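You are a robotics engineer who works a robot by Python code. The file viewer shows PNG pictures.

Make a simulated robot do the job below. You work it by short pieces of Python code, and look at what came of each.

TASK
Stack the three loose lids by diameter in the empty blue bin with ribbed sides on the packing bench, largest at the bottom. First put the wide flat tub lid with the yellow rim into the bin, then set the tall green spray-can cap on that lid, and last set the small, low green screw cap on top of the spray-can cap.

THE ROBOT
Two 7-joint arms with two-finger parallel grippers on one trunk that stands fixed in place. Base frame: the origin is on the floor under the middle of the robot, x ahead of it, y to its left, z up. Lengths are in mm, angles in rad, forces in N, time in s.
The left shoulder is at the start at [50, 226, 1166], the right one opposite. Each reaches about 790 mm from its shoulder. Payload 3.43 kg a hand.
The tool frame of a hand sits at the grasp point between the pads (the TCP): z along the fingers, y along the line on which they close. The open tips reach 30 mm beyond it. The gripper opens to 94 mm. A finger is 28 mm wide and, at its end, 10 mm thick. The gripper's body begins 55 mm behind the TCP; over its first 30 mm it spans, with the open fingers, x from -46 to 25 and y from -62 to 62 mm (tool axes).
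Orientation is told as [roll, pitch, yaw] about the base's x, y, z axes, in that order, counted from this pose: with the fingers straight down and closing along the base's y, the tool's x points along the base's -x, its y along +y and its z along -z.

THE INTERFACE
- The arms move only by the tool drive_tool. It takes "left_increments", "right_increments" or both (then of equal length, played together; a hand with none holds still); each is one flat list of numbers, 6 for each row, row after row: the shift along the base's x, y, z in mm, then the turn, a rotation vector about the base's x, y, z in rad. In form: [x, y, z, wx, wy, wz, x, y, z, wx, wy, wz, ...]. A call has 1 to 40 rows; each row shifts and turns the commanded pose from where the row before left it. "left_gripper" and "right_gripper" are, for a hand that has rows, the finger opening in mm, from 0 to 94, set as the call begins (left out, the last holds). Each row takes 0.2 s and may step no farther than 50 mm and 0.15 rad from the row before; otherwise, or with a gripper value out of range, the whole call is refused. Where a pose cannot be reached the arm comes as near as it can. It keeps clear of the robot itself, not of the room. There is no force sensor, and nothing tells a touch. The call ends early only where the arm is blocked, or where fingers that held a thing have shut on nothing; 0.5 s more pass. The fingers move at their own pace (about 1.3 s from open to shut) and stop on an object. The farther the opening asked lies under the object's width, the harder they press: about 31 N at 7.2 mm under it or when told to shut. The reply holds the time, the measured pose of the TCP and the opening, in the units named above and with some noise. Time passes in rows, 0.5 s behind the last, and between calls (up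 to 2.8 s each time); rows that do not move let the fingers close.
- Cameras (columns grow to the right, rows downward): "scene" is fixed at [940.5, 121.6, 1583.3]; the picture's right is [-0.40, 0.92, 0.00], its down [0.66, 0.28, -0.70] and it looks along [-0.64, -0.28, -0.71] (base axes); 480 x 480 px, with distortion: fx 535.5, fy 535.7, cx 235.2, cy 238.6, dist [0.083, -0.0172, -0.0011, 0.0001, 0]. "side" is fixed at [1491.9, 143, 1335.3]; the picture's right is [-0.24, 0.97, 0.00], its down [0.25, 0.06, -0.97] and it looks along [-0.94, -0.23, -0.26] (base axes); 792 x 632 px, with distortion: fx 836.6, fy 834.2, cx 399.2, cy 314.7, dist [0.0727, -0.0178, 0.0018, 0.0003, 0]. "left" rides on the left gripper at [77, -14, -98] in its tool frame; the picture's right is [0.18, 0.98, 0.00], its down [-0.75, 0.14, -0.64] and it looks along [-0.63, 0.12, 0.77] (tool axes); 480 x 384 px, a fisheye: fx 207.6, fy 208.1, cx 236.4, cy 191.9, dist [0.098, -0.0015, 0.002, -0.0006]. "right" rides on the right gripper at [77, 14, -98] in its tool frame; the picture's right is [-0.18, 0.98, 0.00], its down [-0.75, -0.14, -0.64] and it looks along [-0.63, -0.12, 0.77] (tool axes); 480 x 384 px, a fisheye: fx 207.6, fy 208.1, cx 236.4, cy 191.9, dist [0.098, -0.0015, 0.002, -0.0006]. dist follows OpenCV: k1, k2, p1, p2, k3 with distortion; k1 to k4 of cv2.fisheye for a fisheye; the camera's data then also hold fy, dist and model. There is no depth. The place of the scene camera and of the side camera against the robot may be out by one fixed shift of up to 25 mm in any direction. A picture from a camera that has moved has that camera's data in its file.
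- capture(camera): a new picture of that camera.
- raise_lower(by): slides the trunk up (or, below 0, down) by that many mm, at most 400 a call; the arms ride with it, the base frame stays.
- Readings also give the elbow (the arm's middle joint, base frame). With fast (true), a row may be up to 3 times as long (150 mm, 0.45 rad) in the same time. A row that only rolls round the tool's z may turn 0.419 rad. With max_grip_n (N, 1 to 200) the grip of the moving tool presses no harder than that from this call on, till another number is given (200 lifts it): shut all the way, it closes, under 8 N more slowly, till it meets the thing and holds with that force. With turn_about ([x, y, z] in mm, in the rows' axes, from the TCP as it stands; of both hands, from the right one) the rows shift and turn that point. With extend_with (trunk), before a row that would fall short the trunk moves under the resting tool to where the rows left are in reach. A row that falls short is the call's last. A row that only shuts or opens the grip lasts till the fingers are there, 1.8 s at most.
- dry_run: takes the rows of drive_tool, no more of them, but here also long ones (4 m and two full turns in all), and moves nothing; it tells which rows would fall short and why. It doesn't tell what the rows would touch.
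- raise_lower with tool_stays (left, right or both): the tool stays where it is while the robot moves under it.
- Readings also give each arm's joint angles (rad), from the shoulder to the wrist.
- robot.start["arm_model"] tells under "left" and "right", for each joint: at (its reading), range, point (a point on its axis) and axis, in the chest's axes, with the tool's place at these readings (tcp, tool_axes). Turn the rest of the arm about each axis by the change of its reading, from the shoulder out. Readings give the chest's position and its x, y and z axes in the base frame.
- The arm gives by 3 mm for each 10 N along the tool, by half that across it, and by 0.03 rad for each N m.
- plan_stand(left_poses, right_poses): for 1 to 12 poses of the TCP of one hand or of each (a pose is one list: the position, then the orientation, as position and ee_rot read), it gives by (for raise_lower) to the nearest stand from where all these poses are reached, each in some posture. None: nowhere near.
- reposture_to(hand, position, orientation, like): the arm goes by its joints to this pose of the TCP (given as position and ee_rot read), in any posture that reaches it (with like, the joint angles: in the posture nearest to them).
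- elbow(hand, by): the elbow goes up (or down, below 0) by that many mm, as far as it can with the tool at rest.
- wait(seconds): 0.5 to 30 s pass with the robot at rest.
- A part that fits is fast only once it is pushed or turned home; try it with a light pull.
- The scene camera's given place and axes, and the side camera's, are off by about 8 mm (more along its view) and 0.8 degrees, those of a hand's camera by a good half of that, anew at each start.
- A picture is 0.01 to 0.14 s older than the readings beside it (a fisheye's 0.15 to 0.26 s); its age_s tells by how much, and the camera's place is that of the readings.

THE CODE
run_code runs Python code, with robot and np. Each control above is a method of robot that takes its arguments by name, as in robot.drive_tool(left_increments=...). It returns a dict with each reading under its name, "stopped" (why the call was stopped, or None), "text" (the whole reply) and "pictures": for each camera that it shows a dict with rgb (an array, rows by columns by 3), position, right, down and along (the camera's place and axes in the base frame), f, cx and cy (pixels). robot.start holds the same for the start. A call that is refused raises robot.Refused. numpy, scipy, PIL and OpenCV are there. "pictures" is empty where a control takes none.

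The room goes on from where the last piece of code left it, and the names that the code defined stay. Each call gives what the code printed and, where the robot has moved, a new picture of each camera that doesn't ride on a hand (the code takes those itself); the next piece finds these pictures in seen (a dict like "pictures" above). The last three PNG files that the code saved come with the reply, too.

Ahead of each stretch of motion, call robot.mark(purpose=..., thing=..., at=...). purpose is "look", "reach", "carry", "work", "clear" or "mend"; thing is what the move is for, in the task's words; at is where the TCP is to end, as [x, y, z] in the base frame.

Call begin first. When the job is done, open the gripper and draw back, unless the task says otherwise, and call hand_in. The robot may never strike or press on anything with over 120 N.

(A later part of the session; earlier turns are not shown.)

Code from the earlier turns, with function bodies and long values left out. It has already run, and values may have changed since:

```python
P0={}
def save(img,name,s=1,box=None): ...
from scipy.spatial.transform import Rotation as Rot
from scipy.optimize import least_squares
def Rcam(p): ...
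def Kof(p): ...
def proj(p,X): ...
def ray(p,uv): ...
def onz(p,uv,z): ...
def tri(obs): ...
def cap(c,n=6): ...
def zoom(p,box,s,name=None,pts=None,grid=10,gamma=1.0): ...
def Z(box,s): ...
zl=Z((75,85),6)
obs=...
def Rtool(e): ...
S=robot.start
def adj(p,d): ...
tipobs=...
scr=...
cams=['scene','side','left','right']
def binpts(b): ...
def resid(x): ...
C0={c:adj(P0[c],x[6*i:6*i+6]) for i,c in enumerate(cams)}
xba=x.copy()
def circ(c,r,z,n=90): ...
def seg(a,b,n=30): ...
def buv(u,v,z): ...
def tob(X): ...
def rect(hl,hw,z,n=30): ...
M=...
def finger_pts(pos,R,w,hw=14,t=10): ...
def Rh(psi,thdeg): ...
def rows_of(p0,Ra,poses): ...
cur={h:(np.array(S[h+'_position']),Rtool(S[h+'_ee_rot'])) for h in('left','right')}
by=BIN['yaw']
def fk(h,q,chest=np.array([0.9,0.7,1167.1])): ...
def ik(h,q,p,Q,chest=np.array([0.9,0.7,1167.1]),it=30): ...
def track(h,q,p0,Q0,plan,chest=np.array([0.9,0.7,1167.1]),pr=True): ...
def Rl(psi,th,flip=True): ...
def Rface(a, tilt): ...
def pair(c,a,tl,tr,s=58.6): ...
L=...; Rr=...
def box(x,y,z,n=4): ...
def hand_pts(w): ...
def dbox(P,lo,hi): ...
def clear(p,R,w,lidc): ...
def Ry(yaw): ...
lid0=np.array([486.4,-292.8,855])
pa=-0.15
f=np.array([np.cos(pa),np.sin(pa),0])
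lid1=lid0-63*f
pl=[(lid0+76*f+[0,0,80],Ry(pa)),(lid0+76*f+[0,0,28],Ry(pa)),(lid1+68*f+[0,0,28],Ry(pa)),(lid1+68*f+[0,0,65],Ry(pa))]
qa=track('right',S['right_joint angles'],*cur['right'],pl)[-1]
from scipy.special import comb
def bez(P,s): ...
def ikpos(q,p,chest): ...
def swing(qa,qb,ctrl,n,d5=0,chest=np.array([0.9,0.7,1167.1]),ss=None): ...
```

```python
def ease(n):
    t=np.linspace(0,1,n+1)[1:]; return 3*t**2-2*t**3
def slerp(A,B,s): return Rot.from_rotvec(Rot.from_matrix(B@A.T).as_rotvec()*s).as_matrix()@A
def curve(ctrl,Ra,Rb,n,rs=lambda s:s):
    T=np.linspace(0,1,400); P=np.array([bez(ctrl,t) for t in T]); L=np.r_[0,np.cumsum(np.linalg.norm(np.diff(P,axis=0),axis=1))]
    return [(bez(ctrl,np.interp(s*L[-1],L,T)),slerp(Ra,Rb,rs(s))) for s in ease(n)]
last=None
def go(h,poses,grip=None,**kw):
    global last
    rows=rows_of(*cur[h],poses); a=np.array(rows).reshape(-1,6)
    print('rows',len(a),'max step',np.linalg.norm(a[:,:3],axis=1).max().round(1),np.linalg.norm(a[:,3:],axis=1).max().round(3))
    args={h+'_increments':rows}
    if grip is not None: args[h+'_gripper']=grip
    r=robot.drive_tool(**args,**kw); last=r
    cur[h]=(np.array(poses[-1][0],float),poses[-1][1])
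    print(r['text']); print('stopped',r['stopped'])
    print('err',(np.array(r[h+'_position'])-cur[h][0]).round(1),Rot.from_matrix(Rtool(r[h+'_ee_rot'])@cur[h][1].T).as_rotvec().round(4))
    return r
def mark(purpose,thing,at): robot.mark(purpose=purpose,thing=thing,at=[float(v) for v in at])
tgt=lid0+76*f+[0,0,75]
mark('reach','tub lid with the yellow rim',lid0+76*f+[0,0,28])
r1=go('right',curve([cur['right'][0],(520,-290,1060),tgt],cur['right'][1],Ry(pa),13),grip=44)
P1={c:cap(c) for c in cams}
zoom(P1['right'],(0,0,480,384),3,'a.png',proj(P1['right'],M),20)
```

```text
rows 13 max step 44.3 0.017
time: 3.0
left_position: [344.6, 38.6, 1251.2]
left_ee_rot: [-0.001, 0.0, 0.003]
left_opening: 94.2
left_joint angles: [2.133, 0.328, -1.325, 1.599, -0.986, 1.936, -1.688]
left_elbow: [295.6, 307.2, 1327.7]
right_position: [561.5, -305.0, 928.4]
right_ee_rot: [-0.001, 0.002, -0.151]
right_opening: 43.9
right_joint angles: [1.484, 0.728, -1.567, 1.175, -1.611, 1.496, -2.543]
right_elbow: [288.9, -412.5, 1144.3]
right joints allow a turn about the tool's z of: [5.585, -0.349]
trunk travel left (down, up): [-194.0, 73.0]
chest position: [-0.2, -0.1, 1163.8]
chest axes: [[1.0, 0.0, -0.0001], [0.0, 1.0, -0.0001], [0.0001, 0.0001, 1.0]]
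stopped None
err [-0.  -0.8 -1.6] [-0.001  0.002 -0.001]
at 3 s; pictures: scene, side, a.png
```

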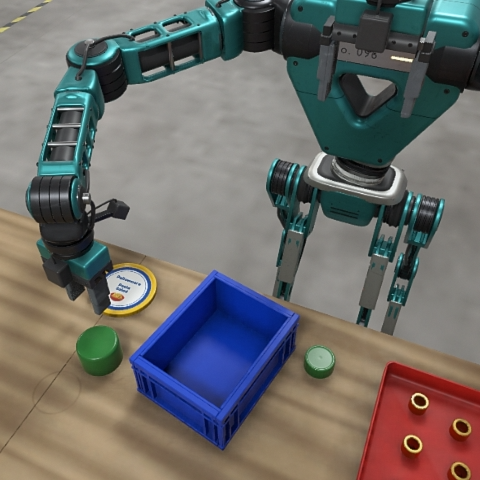

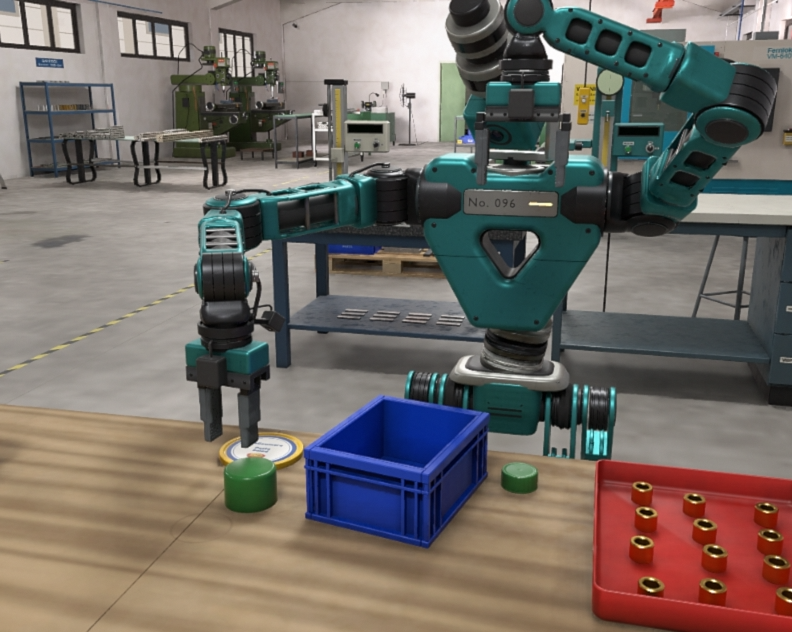

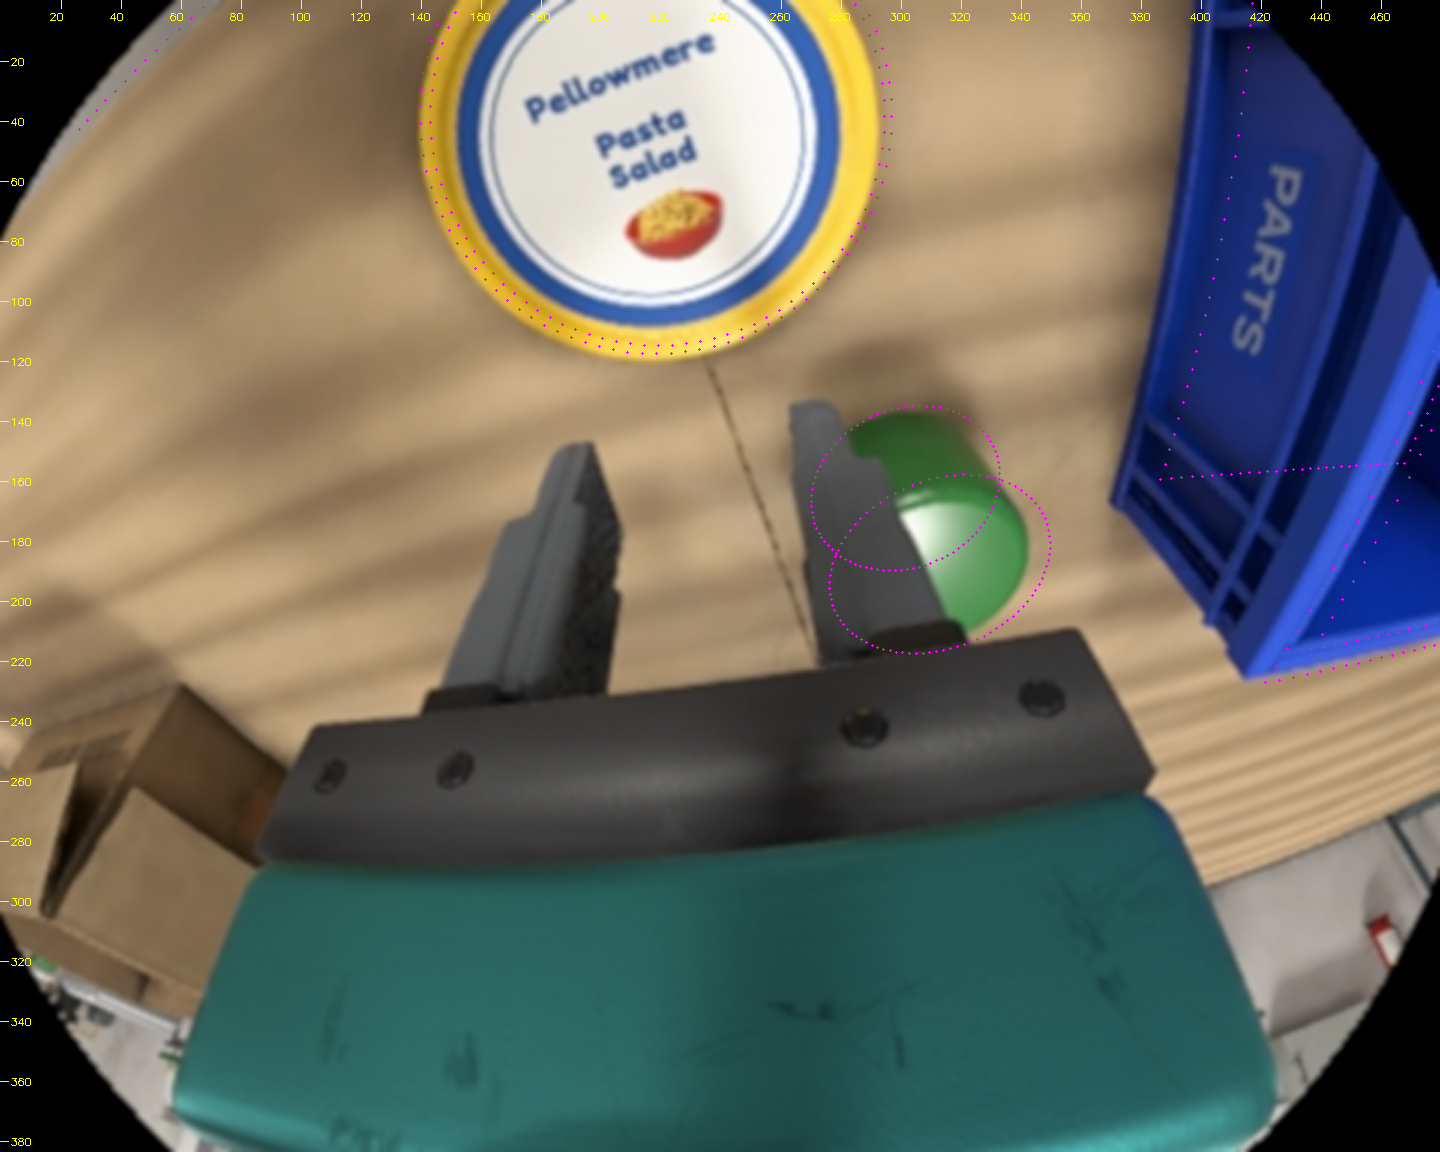

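```python
pr=np.array(r1['right_position']); Rr=Rtool(r1['right_ee_rot'])
F=finger_pts(pr,Rr,44)
zoom(P1['scene'],(30,225,140,325),10,'a.png',proj(C0['scene'],F),10,gamma=0.6)
zoom(P1['side'],(175,335,295,460),9,'b.png',proj(C0['side'],F),10,gamma=0.6)
zoom(P1['right'],(150,115,310,235),8,'c.png',None,10,gamma=0.6)
for P,rr in((P0,S),(P1,r1)):
    R=Rtool(rr['right_ee_rot']); print(R.T@(P['right']['position']-rr['right_position']),(Rcam(P['right'])@R).round(4))
print([robot.capture(camera='right')['pictures']['right']['position'] for i in range(4)])
```

```text
[ 77.199  12.399 -98.711] [[-0.184  0.983  0.001]
 [-0.754 -0.14  -0.642]
 [-0.631 -0.119  0.767]]
[ 75.295  15.482 -98.465] [[-0.183  0.983  0.001]
 [-0.754 -0.14  -0.642]
 [-0.631 -0.118  0.767]]
[array([ 489.6, -278.3, 1027. ]), array([ 489.6, -278.3, 1027. ]), array([ 489.6, -278.3, 1027. ]), array([ 489.6, -278.3, 1027. ])]
at 3 s; pictures: a.png, b.png, c.png
```

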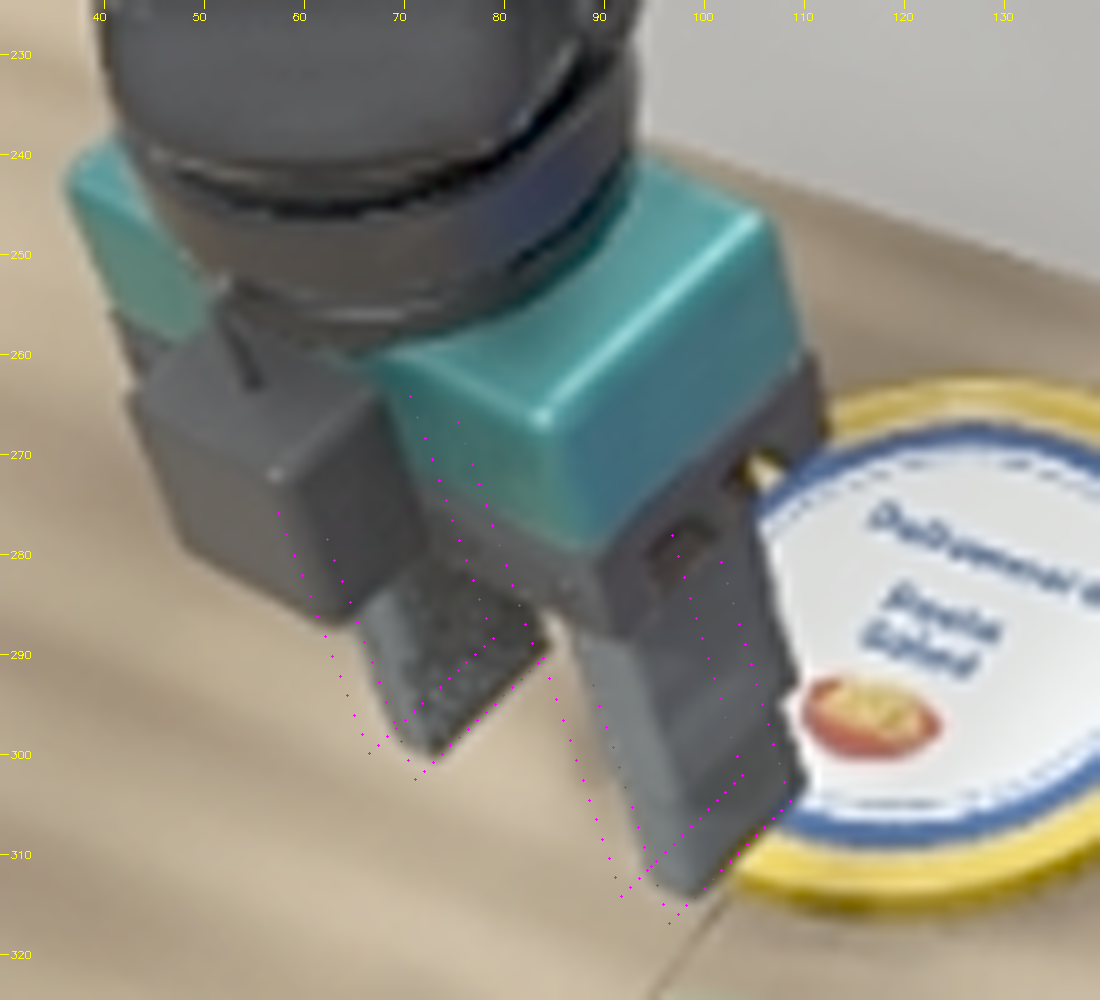

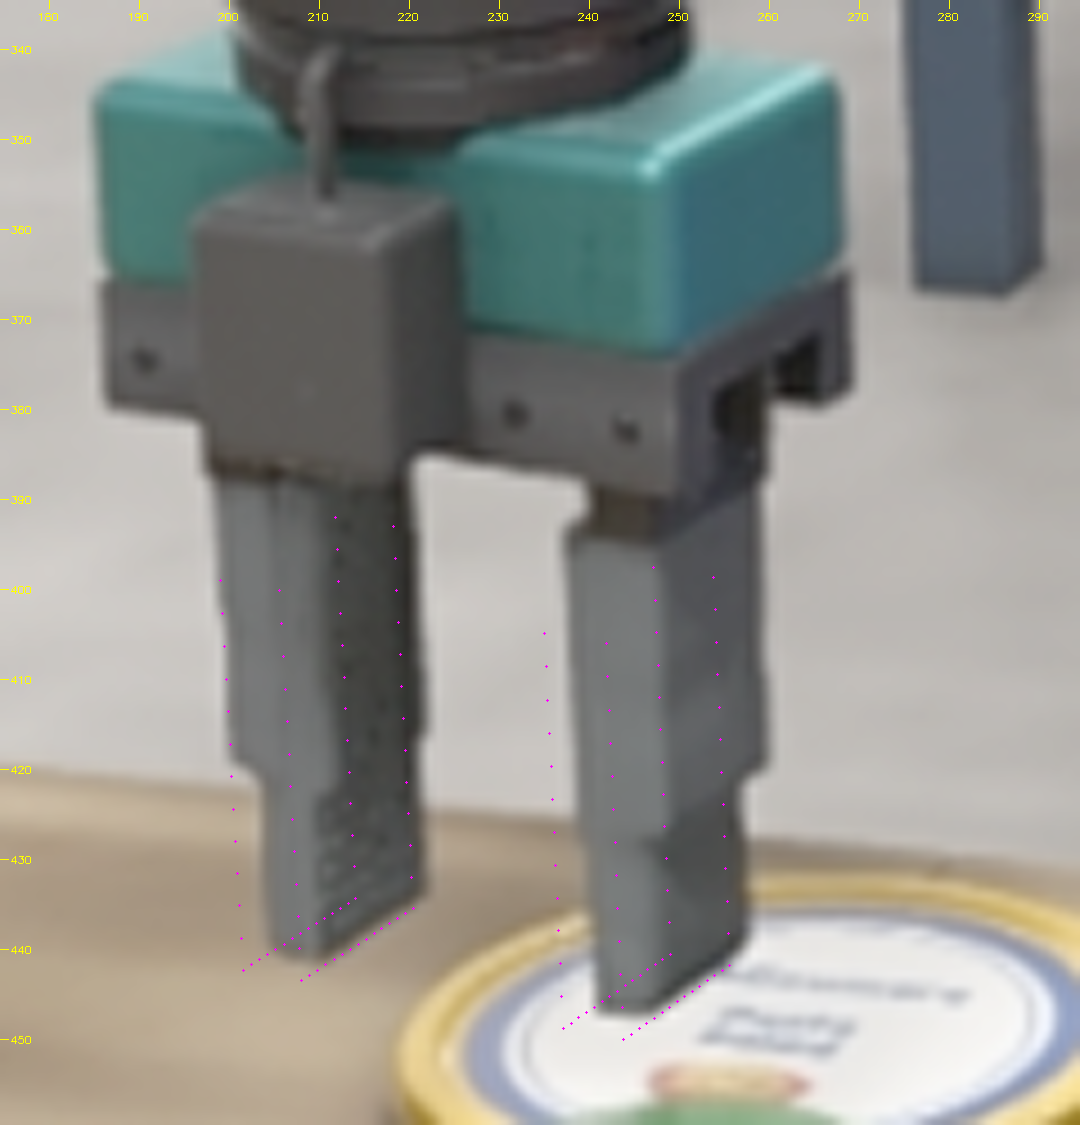

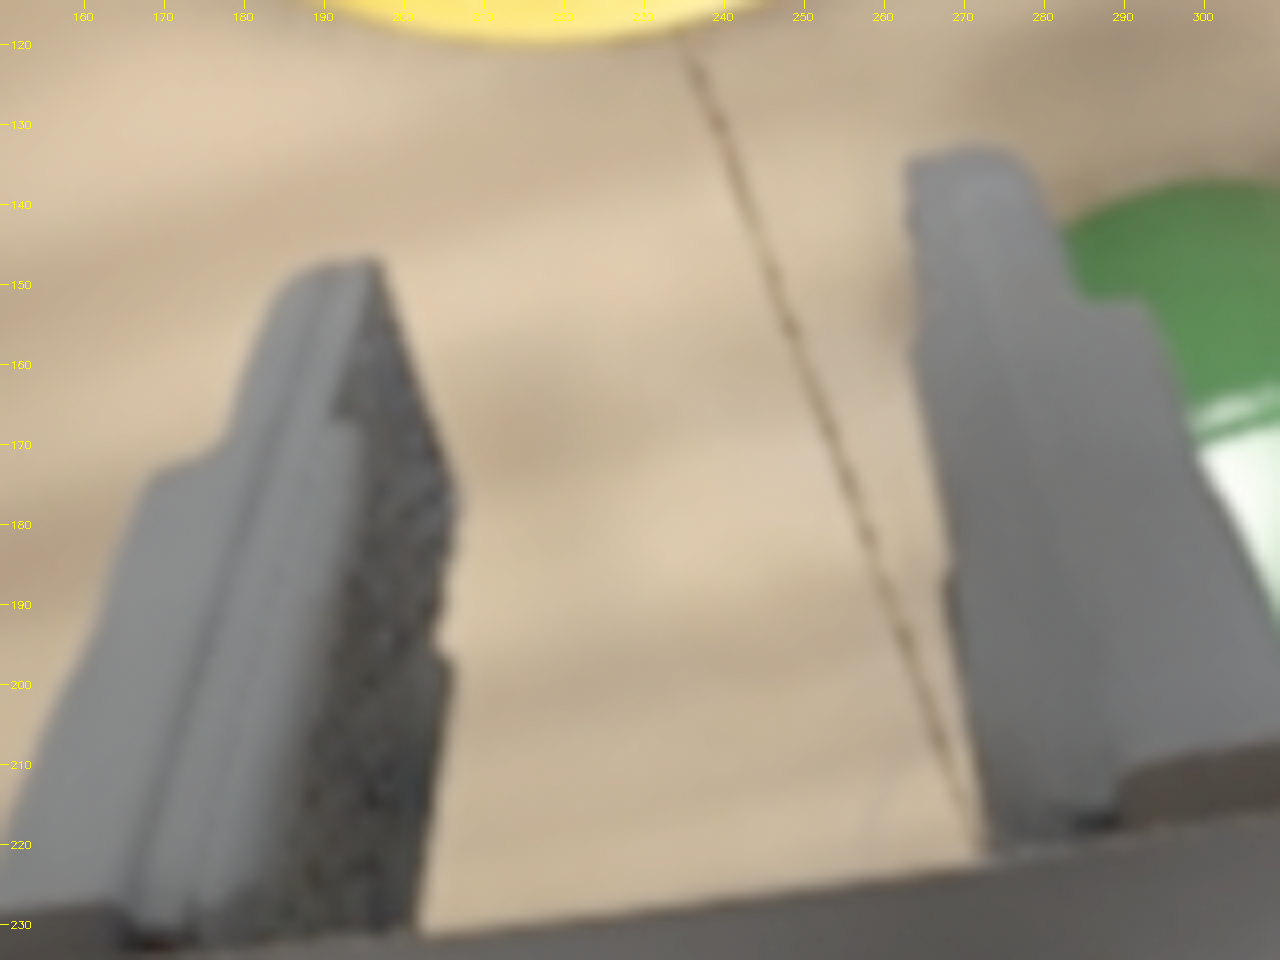

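```python
from scipy.ndimage import map_coordinates, gaussian_filter1d
def mount_of(P,rr,h):
    R=Rtool(rr[h+'_ee_rot']); return Rot.from_matrix(Rcam(P[h])@R).as_matrix()
MT={'right':(np.array([77,14,-98.]),mount_of(P0,S,'right')),'left':(np.array([77,-14,-98.]),mount_of(P0,S,'left'))}
def handcam(h,p,pose,d):
    q=dict(p); pos,R=pose; t,Mx=MT[h]; A=(R@Rot.from_rotvec(d[3:]).as_matrix()@Mx.T).T
    q['position']=pos+R@(t+d[:3]); q['right'],q['down'],q['along']=A; return q
def pose_of(r,h): return np.array(r[h+'_position']),Rtool(r[h+'_ee_rot'])
def ring_pts(C,c,z,r=45.5,span=6,n=72,skip=None):
    img=C['rgb'].astype(float); out=[]
    for a in np.linspace(0,2*np.pi,n,endpoint=False):
        rr=np.linspace(r-span,r+span,61); X=np.c_[c[0]+rr*np.cos(a),c[1]+rr*np.sin(a),np.full(61,z)]; uv=proj(C,X)
        if uv.min()<1 or uv[:,0].max()>img.shape[1]-2 or uv[:,1].max()>img.shape[0]-2: continue
        v=map_coordinates(img[:,:,0],[uv[:,1],uv[:,0]],order=3); b=map_coordinates(img[:,:,2],[uv[:,1],uv[:,0]],order=1)
        i=v.argmin(); top=min(v[:i+1].max(),v[i:].max())
        if top<160 or top-v[i]<50 or b[i]<v[i]-10: continue
        w=np.maximum((top+v[i])/2-v,0); out.append((uv*w[:,None]).sum(0)/w.sum())
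    return np.array(out)
poses=[{h:pose_of(S,h) for h in MT},{h:pose_of(r1,h) for h in MT}]
PP=[P0,P1]
rings=[(c,0,ring_pts(C0[c],(486.4,-292.8),856.5)) for c in cams]+[('right',1,ring_pts(P1['right'],(487,-295),856.5))]
print([len(r[2]) for r in rings])
z1=Z((30,225),10); z2=Z((175,335),9); z3=Z((150,115),8); z4=Z((0,0),3); z5=Z((80,100),4); z6=Z((0,0),2)
# gripper features: (hand,frame,cam,kind,args,uv,sigma)
G=[]
for h,sg,a,b in tipobs: G+=[(h,0,'scene','tip',(-1,sg,47+4.5),a,.8),(h,0,'side','tip',(-1,sg,47+4.5),b,.8)]
for h,sg,k,a,b in scr: G+=[(h,0,'scene','scr',(-1,sg,k),a,.5),(h,0,'side','scr',(-1,sg,k),b,.5)]
G+=[('right',1,'side','scr',(-1,-1,0),z2(145,360),.3),('right',1,'side','scr',(-1,1,1),z2(515,415),.3),('right',1,'side','scr',(-1,1,0),z2(627,431),.3),
 ('right',1,'side','tip',(-1,-1,26.5),z2(294,958),.5),('right',1,'side','tip',(-1,1,26.5),z2(625,1015),.5),('right',1,'side','tip',(1,-1,22),z2(428,897),.6),('right',1,'side','tip',(1,1,31),z2(750,945),.8),
 ('right',1,'scene','tip',(-1,-1,22),z1(437,761),.6),('right',1,'scene','tip',(1,-1,22),z1(553,650),.6),('right',1,'scene','tip',(-1,1,26.5),z1(672,893),.6),('right',1,'scene','tip',(1,1,31),z1(810,790),.8),
 ('right',1,'right','tip',(1,-1,22),z3(379,258),1),('right',1,'right','tip',(1,1,22),z3(905,160),1),('right',1,'right','tip',(-1,-1,22),z3(460,485),1.5),
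 ('right',0,'right','tip',(1,-1,47),z5(338,216),1),('right',0,'right','tip',(-1,-1,47),z5(389,330),1.5),('right',0,'right','tip',(1,1,47),z5(878,120),1),
 ('right',1,'right','scr',(1,-1,0),z4(331,776),1),('right',1,'right','scr',(1,-1,1),z4(456,770),1),('right',1,'right','scr',(1,1,1),z4(864,728),1),('right',1,'right','scr',(1,1,0),z4(1042,698),1),
 ('left',0,'left','scr',(1,-1,0),z6(271,519),1),('left',0,'left','scr',(1,-1,1),z6(383,537),1),('left',0,'left','scr',(1,1,1),z6(638,556),1),('left',0,'left','scr',(1,1,0),z6(718,557),1),
 ('left',0,'left','tip',(1,-1,47),zl(606,350),1),('left',0,'left','tip',(1,1,47),z6(616,333),1.5)]
W=[(k,c,0,uv,.5) for k,o in obs.items() if k!='lid' for c,uv in o.items()]
W+=[('logo','right',1,z4(674,224),1),('D_bot','right',1,z4(1109,503),1),('D_top','right',1,z4(1247,681),1)]
free=['logo','small','spray']
def camof(x,c,k,pose=None,p=None):
    i=cams.index(c); d=x[6*i:6*i+6]; p=p or PP[k][c]
    return adj(p,d) if i<2 else handcam(c,p,pose or poses[k][c],d)
def resid2(x,verbose=False):
    C={(c,k):camof(x,c,k) for c in cams for k in range(len(PP))}
    r=[]; sh=x[24:27]; r+=list(sh/14)
    for i,c in enumerate(cams):
        d=x[6*i:6*i+6]
        r+= list((d[:3]-sh)/8)+list(d[3:]/0.010) if i<2 else list(d[:3]/3.5)+list(d[3:]/0.007)
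    pts=binpts(x[27:35])
    for i,k in enumerate(free): pts[k]=x[38+3*i:41+3*i]
    r+=[(x[40]-x[37])/0.1]
    for k,c,fr,uv,s in W:
        e=proj(C[c,fr],pts[k])[0]-uv; r+=list(e/s)
        if verbose and np.abs(e/s).max()>1.8: print(k,c,fr,e)
    tx,sx,sy0,sy1,sz,rr=x[47:53]; r+=[(tx-12)/2]
    for h,fr,c,kind,a,uv,s in G:
        L=np.array([a[0]*tx,a[1]*a[2],30]) if kind=='tip' else np.array([a[0]*sx,a[1]*(sy1 if a[2] else sy0),-sz])
        pos,R=poses[fr][h]; e=proj(C[c,fr],pos+R@L)[0]-uv; r+=list(e/s)
        if verbose and np.abs(e/s).max()>1.8: print(h,fr,c,kind,a,e)
    for c,fr,uv in rings:
        X=onz(C[c,fr],uv,x[37]); r+=list((np.linalg.norm(X[:,:2]-x[35:37],axis=1)-rr)/(0.6 if fr==1 else 1.5))
    return np.array(r)
x0=np.r_[xba,45.5]; x0[12:24]=0
sol=least_squares(resid2,x0,x_scale='jac',loss='soft_l1',f_scale=2); xb=sol.x; resid2(xb,True)
sd=np.sqrt(np.diag(np.linalg.inv(sol.jac.T@sol.jac)))
print(2*sol.cost,len(sol.fun)-len(xb)); print(xb[:24].reshape(4,6)); print('bin',xb[27:35],sd[27:35]); print(xb[35:47].reshape(4,3),sd[35:47]); print(xb[47:])
for c,fr,uv in rings:
    X=onz(camof(xb,c,fr),uv,xb[37]); e=np.linalg.norm(X[:,:2]-xb[35:37],axis=1); print(c,fr,e.mean().round(2),e.std().round(2))
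```

```text
[72, 52, 72, 72, 52]
D_bot right 0 [-0.594 -1.293]
left 0 scene tip (-1, 1, 51.5) [-1.46  -0.181]
right 1 side tip (-1, 1, 26.5) [-0.988  0.008]
right 0 right tip (1, -1, 47) [ 1.982 -0.198]
92.46566575788472 466
[[19.239  4.715 11.779 -0.002 -0.008 -0.002]
 [15.006  2.015  9.818  0.005 -0.003 -0.005]
 [ 6.337 -4.402  2.471  0.003 -0.006 -0.001]
 [-1.911  2.174 -1.245 -0.005 -0.004  0.006]]
bin [566.751 -74.478  -0.208 199.384 159.015 849.194  88.969  -0.192] [0.56  0.313 0.002 0.566 0.448 0.566 0.474 0.267]
[[ 489.896 -294.159  856.015]
 [ 511.15  -294.129  856.02 ]
 [ 498.119   66.724  869.754]
 [ 619.396 -254.328  890.638]] [0.326 0.305 0.382 0.578 0.511 0.394 0.995 0.513 0.842 0.891 0.705 0.87 ]
[13.602 24.286 39.483 21.617 63.915 45.088]
scene 0 45.17 0.2
side 0 45.35 0.14
left 0 45.05 0.15
right 0 45.06 0.19
right 1 45.04 0.08
at 3 s; pictures: none, as the robot has not moved
```

```python
C1={c:camof(xb,c,1) for c in cams}; C0={c:camof(xb,c,0) for c in cams}
BIN=dict(c=xb[27:29].copy(),yaw=xb[29],L=xb[30],W=xb[31],zt=xb[32],H=xb[33]); by=BIN['yaw']; ZT=xb[32]; zr_=ZT+BIN['H']
X=onz(C1['right'],[z4(419,130),z4(879,125),z4(650,362)],855); print(np.linalg.norm(X[:,:2]-xb[35:37],axis=1))
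def edge_x(C,ys,z,x0=400,span=12):
    img=C['rgb'].astype(float); out=[]
    for y in ys:
        xs=np.linspace(x0-span,x0+span,97); uv=proj(C,np.c_[xs,np.full(97,y),np.full(97,z)])
        if uv.min()<0: continue
        v=map_coordinates((img[:,:,0]-img[:,:,2]),[uv[:,1],uv[:,0]],order=3); g=gaussian_filter1d(v,3,order=1); out.append((y,xs[g.argmax()]))
    return np.array(out).T
print(edge_x(C0['scene'],np.arange(-500,-170,30),ZT)); print(edge_x(C0['side'],np.arange(-500,-220,30),ZT)); print(edge_x(C1['right'],np.arange(-600,-470,20),ZT))
lid0=np.array([xb[35],xb[36],ZT+4.2])
M=np.vstack([circ(lid0,58,ZT),circ(lid0,58,ZT+7),circ(xb[44:46],32.5,ZT),circ(xb[44:46],32,890),circ(xb[41:43],23.5,ZT),circ(xb[41:43],23.5,870),rect(99.7,79.5,zr_),rect(86.5,66.5,zr_),seg((402,-650,ZT),(402,200,ZT),130)])
zoom(C1['right'],(0,0,480,260),3,'a.png',proj(C1['right'],np.vstack([M,F])),20)
```

```text
[58.484 58.204 59.055]
[[-500.   -470.   -440.   -410.   -380.   -350.   -320.   -290.   -260.   -230.   -200.  ]
 [ 402.    402.25  403.    401.75  401.5   401.5   401.25  401.5   400.75  401.25  401.  ]]
[[-500.   -470.   -440.   -410.   -380.   -350.   -320.   -290.   -260.   -230.  ]
 [ 406.25  404.25  405.25  404.75  403.    402.75  403.25  410.75  403.75  412.  ]]
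[[-480.  ]
 [ 400.75]]
at 3 s; pictures: a.png
```

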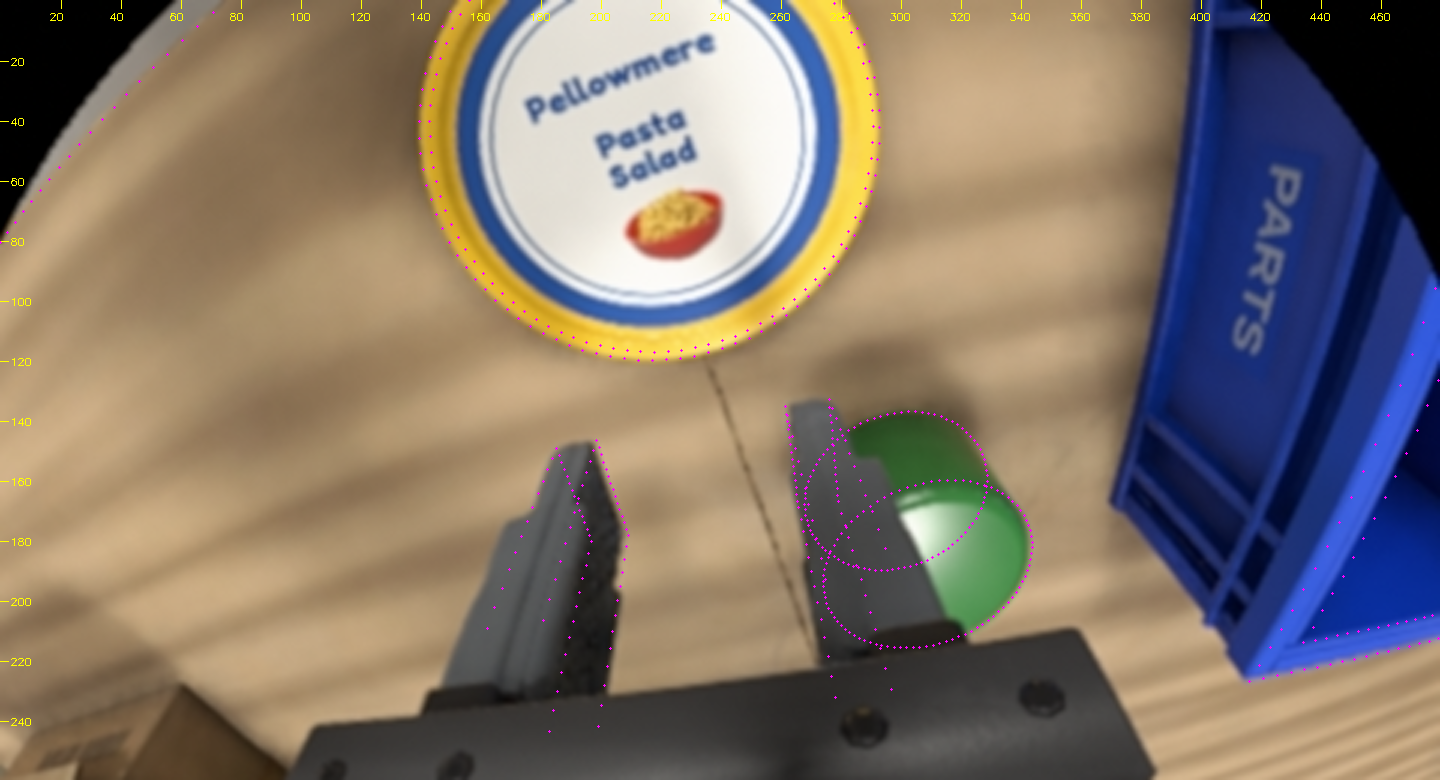

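```python
LID='tub lid with the yellow rim'
off=np.array(r1['right_position'])-cur['right'][0]
a=lid0+73.5*f; a[2]=ZT+33
r2=go('right',curve([cur['right'][0],a-off],cur['right'][1],Ry(pa),5))
off=np.array(r2['right_position'])-cur['right'][0]
assert r2['stopped'] is None and ZT+30.5<r2['right_position'][2]<ZT+34.5
lid1=lid0-(lid0[0]-426)/f[0]*f
b=lid1+67.7*f; b[2]=ZT+32.7
mark('work',LID,b)
if r2['right_position'][2]<ZT+32: b[2]+=1.3
r3=go('right',curve([cur['right'][0],b-off],cur['right'][1],Ry(pa),9))
P3={c:cap(c) for c in ['right','scene','side']}
C3={c:camof(xb,c,0,pose_of(r3,'right'),P3[c]) for c in P3}
zoom(C3['right'],(0,0,480,260),3,'a.png',proj(C3['right'],np.vstack([circ(lid1,58.4,855),seg((401,-650,ZT),(401,200,ZT),130)])),20)
```

```text
rows 5 max step 13.7 0.0
time: 4.3
left_position: [344.7, 38.5, 1251.3]
left_ee_rot: [-0.001, 0.0, 0.003]
left_opening: 94.2
left_joint angles: [2.135, 0.328, -1.325, 1.599, -0.986, 1.936, -1.688]
left_elbow: [295.6, 307.2, 1327.7]
right_position: [563.4, -303.9, 882.3]
right_ee_rot: [-0.001, 0.002, -0.15]
right_opening: 43.9
right_joint angles: [1.401, 0.702, -1.583, 1.124, -1.637, 1.407, -2.562]
right_elbow: [291.3, -408.0, 1121.2]
right joints allow a turn about the tool's z of: [5.585, -0.349]
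trunk travel left (down, up): [-194.0, 73.0]
chest position: [-0.1, -0.2, 1163.8]
chest axes: [[1.0, 0.0, -0.0001], [0.0, 1.0, 0.0], [0.0001, 0.0, 1.0]]
stopped None
err [ 0.8  0.4 -1.5] [-0.001  0.002  0.   ]
rows 9 max step 11.8 0.0
time: 6.4
left_position: [344.6, 38.5, 1251.3]
left_ee_rot: [-0.001, 0.0, 0.003]
left_opening: 94.2
left_joint angles: [2.133, 0.328, -1.325, 1.599, -0.986, 1.936, -1.688]
left_elbow: [295.6, 307.2, 1327.7]
right_position: [490.6, -296.5, 882.0]
right_ee_rot: [-0.001, 0.0, -0.151]
right_opening: 43.9
right_joint angles: [1.384, 0.909, -1.595, 1.541, -1.684, 1.398, -2.347]
right_elbow: [245.2, -455.5, 1124.0]
right joints allow a turn about the tool's z of: [5.411, -0.524]
trunk travel left (down, up): [-194.0, 73.0]
chest position: [-0.2, -0.2, 1163.8]
chest axes: [[1.0, 0.0, 0.0], [0.0, 1.0, 0.0], [0.0, 0.0, 1.0]]
stopped None
err [-1.6 -1.5 -1.4] [-0.001  0.    -0.001]
at 6 s; pictures: scene, side, a.png
```

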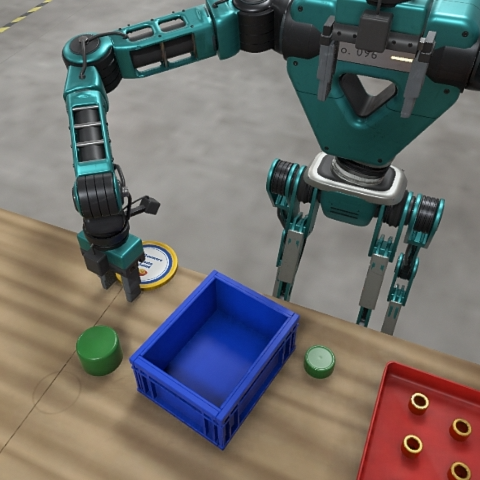

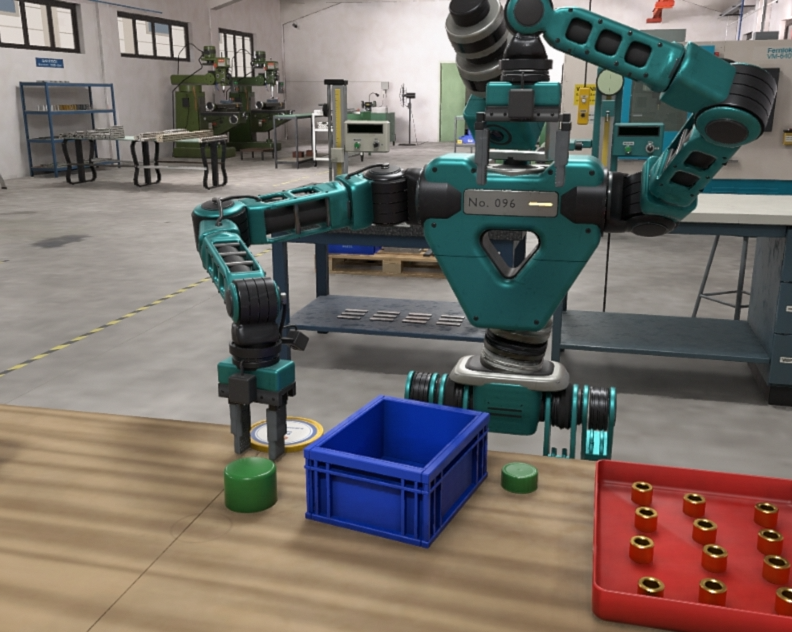

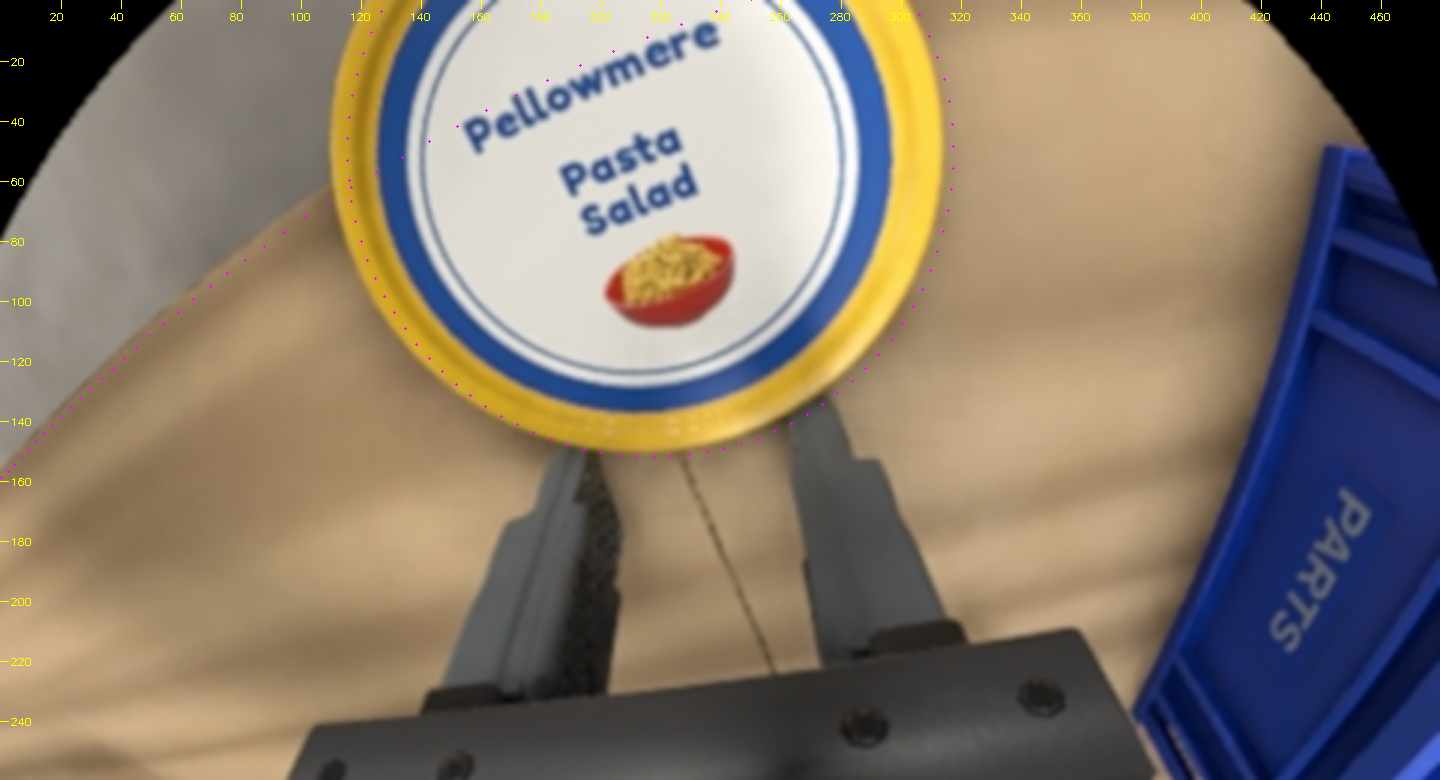

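```python
def fit_ring(C,c,z,r=45.09,freez=False):
    uv=ring_pts(C,c,z)
    def res(x):
        X=onz(C,uv,x[2] if freez else z); return np.linalg.norm(X[:,:2]-x[:2],axis=1)-r
    s=least_squares(res,[c[0],c[1],z],loss='soft_l1',f_scale=0.3); return s.x,len(uv),s.fun.std()
for c in C3: print(c,fit_ring(C3[c],lid1-[1.5,2,0],856,freez=(c=='right')))
lid1[:2]=fit_ring(C3['right'],lid1,856)[0][:2]; print(lid1)
print(edge_x(C3['right'],np.arange(-520,-350,20),ZT))
chest=np.array(r3['chest position']); qa=np.array(r3['right_joint angles']); print(fk('right',qa,chest)[0])
def fixR(R): return Rot.from_matrix(R).as_matrix()
def swing2(psi,d5,n=28):
    d=np.array([np.cos(psi),np.sin(psi),0]); pb=lid1-103*d+[0,0,1]; p0,Rs=cur['right']
    q0=ik('right',qa,p0,Rs,chest); qb=ik('right',[0.7,1.25,-1.95,2.1,-1.3,-1.4,0.7],pb,Rl(psi,0),chest)
    ctrl=[p0,p0+[5,0,65],(440,-280,960),(330,-275,950),(295,pb[1],885),pb]
    t=np.linspace(0,1,n+1); v=np.minimum(1,np.minimum((t[1:]+t[:-1])/2,1-(t[1:]+t[:-1])/2)/0.14); ss=np.cumsum(v)/v.sum()
    out=[];qs=[]
    for s in ss:
        w=(s-0.07*(1-np.exp(-s/0.07)))/(1-0.07*(1-np.exp(-1/0.07)))
        q=q0+(qb-q0)*w; q[4]+=d5*np.sin(np.pi*w); q=ikpos(q,bez(ctrl,s),chest); p,R,_,_=fk('right',q,chest); out.append((p,fixR(R))); qs.append(q)
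    out[-1]=(pb,Rl(psi,0))
    rest=[(lid1-72*d,Rl(psi,0)),((385,-285,950),Rl(psi,10)),((470,-210,1050),Rl(-.1,35)),(buv(8,0,1075),Rl(by,55)),(buv(8,0,962),Rl(by,55)),(buv(0,0,900),Rl(by,75))]
    return out,np.array(qs),rest
for psi in(0.1,0.2):
  for d5 in(-0.3,0,0.3,0.6):
    sw,qq,rest=swing2(psi,d5,33)
    A=np.array(rows_of(*cur['right'],sw)).reshape(-1,6)
    print(psi,d5,robot.dry_run(right_increments=rows_of(*cur['right'],sw+rest))['text'][:200],np.linalg.norm(A[:,3:],axis=1).max().round(3),np.linalg.norm(A[:,3:],axis=1).sum().round(2))
    print('   ',np.array([min(clear(p,R,44,lid1)) for p,R in sw]).round())
```

```text
right (array([ 423.232, -286.296,  856.929]), 52, np.float64(0.06713043328537306))
scene (array([ 425.087, -286.22 ,  856.   ]), 33, np.float64(0.16231341004738115))
side (array([ 424.967, -285.927,  856.   ]), 34, np.float64(0.21927424215081517))
[ 423.709 -286.393  853.394]
[[-480.   -460.   -440.   -420.   -400.   -380.   -360.  ]
 [ 398.75  398.75  398.5   398.5   398.    398.    397.75]]
[ 491.97  -296.292  882.496]
0.1 -0.3 every row is in reach 0.194 4.54
    [ 1.  1.  4. 10. 16. 21. 25. 28. 31. 34. 36. 38. 38. 37. 36. 35. 35. 34. 36. 39. 38. 28. 18. 14. 16. 17. 19. 21. 22. 23. 24. 24. 23.]
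0.1 0 every row is in reach 0.182 4.47
    [ 1.  1.  4. 10. 15. 20. 25. 28. 32. 35. 36. 36. 37. 37. 38. 39. 39. 41. 43. 40. 31. 21. 15. 16. 18. 20. 22. 23. 23. 24. 24. 23. 23.]
0.1 0.3 every row is in reach 0.188 4.46
    [ 1.  1.  4.  9. 15. 20. 25. 29. 31. 33. 35. 37. 39. 41. 43. 45. 47. 48. 40. 32. 24. 17. 16. 19. 21. 23. 24. 25. 25. 25. 25. 23. 23.]
0.1 0.6 every row is in reach 0.208 4.49
    [ 1.  1.  4.  9. 15. 20. 25. 27. 30. 33. 36. 40. 43. 47. 50. 53. 47. 40. 33. 26. 19. 16. 19. 21. 23. 25. 27. 28. 27. 26. 24. 23. 23.]
0.2 -0.3 every row is in reach 0.192 4.5
    [ 1.  1.  4. 10. 16. 21. 25. 28. 31. 34. 36. 38. 38. 37. 36. 35. 34. 34. 35. 37. 37. 28. 18. 15. 17. 18. 20. 22. 22. 23. 24. 24. 23.]
0.2 0 every row is in reach 0.181 4.43
    [ 1.  1.  4. 10. 16. 21. 25. 29. 32. 35. 36. 37. 37. 37. 38. 38. 39. 40. 42. 39. 30. 21. 15. 17. 19. 21. 22. 24. 24. 24. 24. 23. 23.]
0.2 0.3 every row is in reach 0.187 4.41
    [ 1.  1.  4. 10. 15. 20. 25. 29. 32. 34. 35. 37. 39. 41. 43. 44. 46. 47. 40. 32. 24. 17. 17. 19. 22. 23. 25. 26. 26. 25. 25. 23. 23.]
0.2 0.6 every row is in reach 0.207 4.45
    [ 1.  1.  4.  9. 15. 21. 25. 28. 30. 33. 36. 40. 43. 47. 50. 52. 46. 40. 33. 26. 19. 17. 19. 22. 24. 26. 28. 28. 27. 26. 24. 23. 23.]
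at 6 s; pictures: scene, side
```

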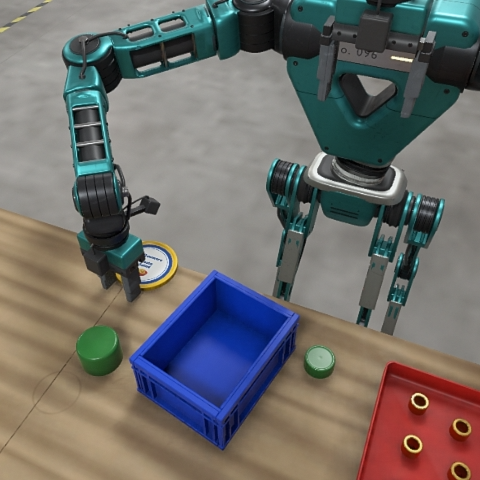

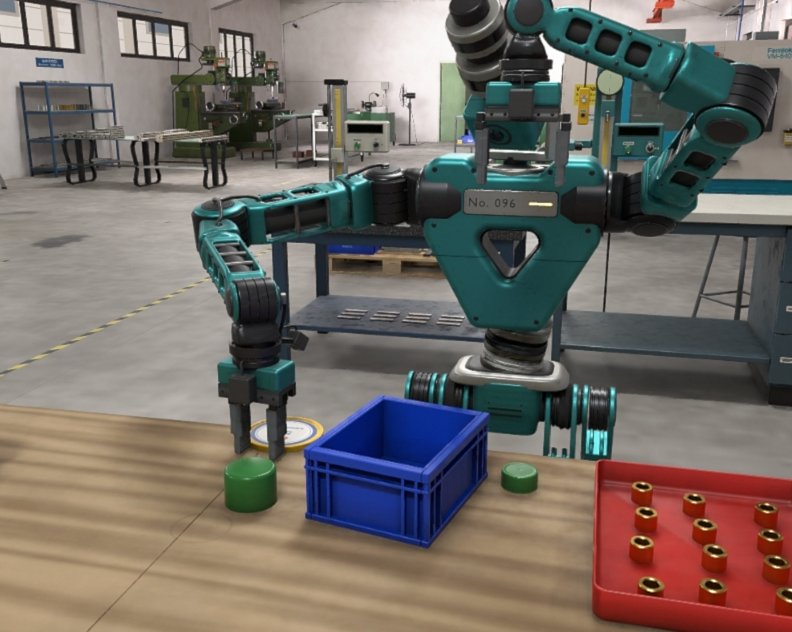

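```python
def retime(dense,vmax,wmax,rin=3,rout=4,n=None):
    P=np.array([p for p,R in dense]); dl=np.linalg.norm(np.diff(P,axis=0),axis=1)/vmax
    dw=np.array([Rot.from_matrix(dense[i+1][1]@dense[i][1].T).magnitude() for i in range(len(dense)-1)])/wmax
    L=np.r_[0,np.cumsum((dl**4+dw**4)**.25)]
    n=n or int(np.ceil(L[-1]+rin/2+rout/2)); k=np.arange(n)+.5; v=np.minimum(1,np.minimum(k/rin,(n-k)/rout)); ss=np.cumsum(v)/v.sum()*L[-1]
    out=[]
    for s in ss:
        u=np.interp(s,L,np.arange(len(L))); i=min(int(u),len(L)-2); t=u-i
        out.append((P[i]+(P[i+1]-P[i])*t,slerp(dense[i][1],dense[i+1][1],t)))
    return out
lid1[:2]=(424,-286.3)
psi=0.15; d=np.array([np.cos(psi),np.sin(psi),0]); pb=lid1-103*d+[0,0,1.5]; p0,Rs=cur['right']
q0=ik('right',qa,p0,Rs,chest); qb=ik('right',[0.7,1.25,-1.95,2.1,-1.3,-1.4,0.7],pb,Rl(psi,0),chest)
ctrl=[p0,p0+[7,0,65],(440,-280,960),(320,-275,960),(288,pb[1],900),pb]
dense=[];qq=[]
for s in np.linspace(0,1,120):
    w=(s-0.07*(1-np.exp(-s/0.07)))/(1-0.07*(1-np.exp(-1/0.07)))
    q=q0+(qb-q0)*w; q[4]+=0.3*np.sin(np.pi*w); q=ikpos(q,bez(ctrl,s),chest); p,R,_,_=fk('right',q,chest); dense.append((p,fixR(R))); qq.append(q)
sw=retime(dense,22,0.146); sw[-1]=(pb,Rl(psi,0))
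rest=[(lid1-72*d,Rl(psi,0)),((385,-285,950),Rl(psi,10)),((470,-210,1050),Rl(-.1,35)),(buv(8,0,1075),Rl(by,55)),(buv(8,0,962),Rl(by,55))]
A=np.array(rows_of(*cur['right'],sw)).reshape(-1,6); print(len(sw),np.linalg.norm(A[:,3:],axis=1).max())
print(robot.dry_run(right_increments=rows_of(*cur['right'],(sw+rest)[:40]))['text'])
print(np.array([min(clear(p,R,44,lid1)) for p,R in sw]).round()); print(np.array(qq)[::12]); print(A[:5]); print(np.array([fk('right',q,chest)[2][[3,5]].ravel() for q in qq[::12]]).round())
```

```text
35 0.14232634463255947
every row is in reach
[ 1.  6. 13. 18. 23. 27. 30. 32. 34. 36. 38. 39. 41. 43. 45. 47. 49. 51. 53. 53. 48. 42. 35. 29. 26. 26. 28. 29. 29. 29. 27. 25. 24. 24. 23.]
[[ 1.385  0.908 -1.594  1.542 -1.681  1.399 -2.347]
 [ 1.424  1.036 -1.585  1.668 -1.622  1.257 -2.184]
 [ 1.423  1.221 -1.595  1.82  -1.514  0.994 -1.882]
 [ 1.379  1.404 -1.622  1.97  -1.409  0.702 -1.547]
 [ 1.297  1.566 -1.663  2.117 -1.326  0.404 -1.204]
 [ 1.186  1.692 -1.721  2.249 -1.273  0.103 -0.859]
 [ 1.056  1.761 -1.793  2.35  -1.254 -0.197 -0.514]
 [ 0.921  1.753 -1.872  2.398 -1.268 -0.498 -0.169]
 [ 0.801  1.664 -1.94   2.376 -1.312 -0.799  0.177]
 [ 0.71   1.503 -1.988  2.268 -1.376 -1.099  0.522]]
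[[ 0.297  0.02   3.537  0.005 -0.009 -0.001]
 [ 0.009  0.228  9.235  0.031 -0.032 -0.032]
 [-1.679  0.583  9.939  0.067 -0.046 -0.082]
 [-3.239  0.798  8.314  0.085 -0.04  -0.106]
 [-4.158  0.853  6.455  0.087 -0.028 -0.109]]
[[ 249. -453. 1126.  492. -295. 1073.]
 [ 220. -477. 1138.  466. -320. 1098.]
 [ 171. -504. 1145.  422. -355. 1101.]
 [ 118. -522. 1149.  369. -381. 1086.]
 [  70. -530. 1156.  313. -393. 1063.]
 [  33. -530. 1167.  258. -391. 1037.]
 [  14. -528. 1179.  208. -380. 1013.]
 [  17. -528. 1181.  168. -366.  987.]
 [  38. -530. 1165.  142. -352.  955.]
 [  69. -528. 1129.  130. -340.  910.]]
at 6 s; pictures: scene, side
```

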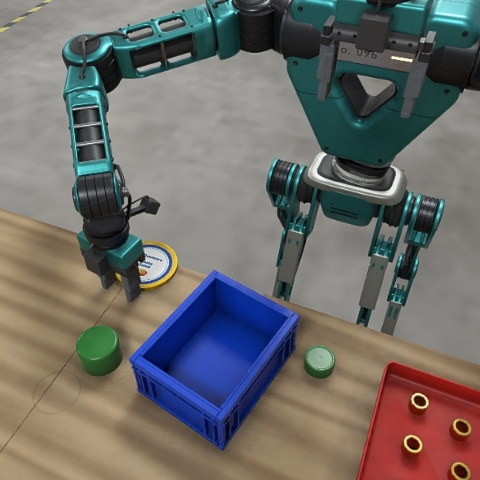

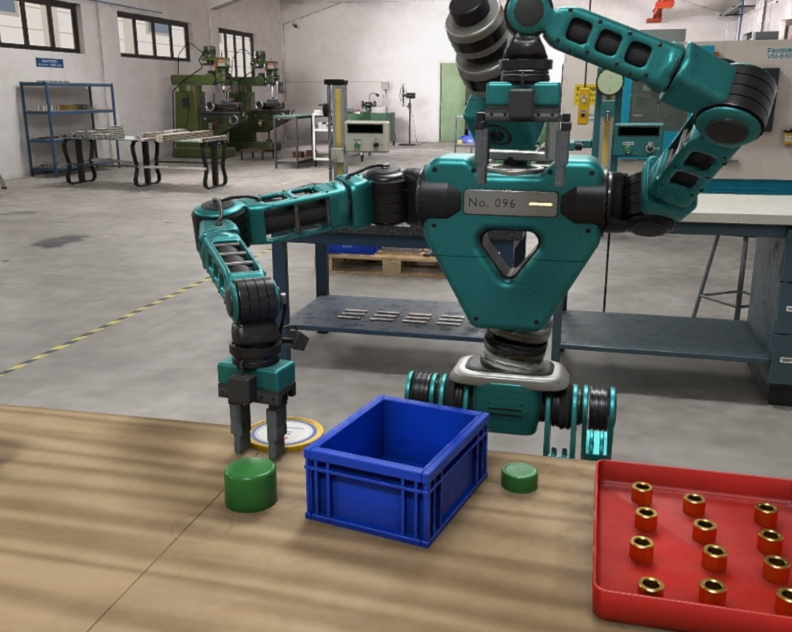

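```python
mark('reach',LID,lid1-72*d)
r4=go('right',sw)
P4={c:cap(c) for c in ['right','scene','side']}
C4={c:camof(xb,c,0,pose_of(r4,'right'),P4[c]) for c in P4}
M=np.vstack([circ(lid1,58.4,ZT),circ(lid1,58.4,ZT+8),seg((400,-650,ZT),(400,200,ZT),130),rect(99.7,79.5,zr_),finger_pts(*pose_of(r4,'right'),44)])
zoom(C4['right'],(60,0,420,280),4,'a.png',proj(C4['right'],M),20,gamma=0.7)
for c in('scene','side'): print(c,fit_ring(C4[c],lid1,856))
```

```text
rows 35 max step 10.1 0.142
time: 13.9
left_position: [344.6, 38.5, 1251.3]
left_ee_rot: [-0.001, 0.0, 0.003]
left_opening: 94.2
left_joint angles: [2.124, 0.33, -1.321, 1.607, -0.991, 1.934, -1.682]
left_elbow: [299.5, 305.5, 1323.9]
right_position: [322.4, -302.3, 855.2]
right_ee_rot: [-1.569, 0.002, 1.721]
right_opening: 43.9
right_joint angles: [0.75, 1.286, -2.122, 2.072, -1.428, -1.408, 0.845]
right_elbow: [113.0, -511.5, 1086.8]
right joints allow a turn about the tool's z of: [2.094, -3.84]
trunk travel left (down, up): [-194.0, 73.0]
chest position: [0.3, -0.5, 1166.1]
chest axes: [[1.0, 0.0, 0.0], [0.0, 1.0, 0.0], [0.0, 0.0, 1.0]]
stopped None
err [ 0.2 -0.6  0.3] [-0.002  0.002  0.   ]
scene (array([ 424.671, -285.789,  856.   ]), 72, np.float64(0.16097152374163434))
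side (array([ 424.44, -285.61,  856.  ]), 70, np.float64(0.24718755020349867))
at 14 s; pictures: scene, side, a.png
```

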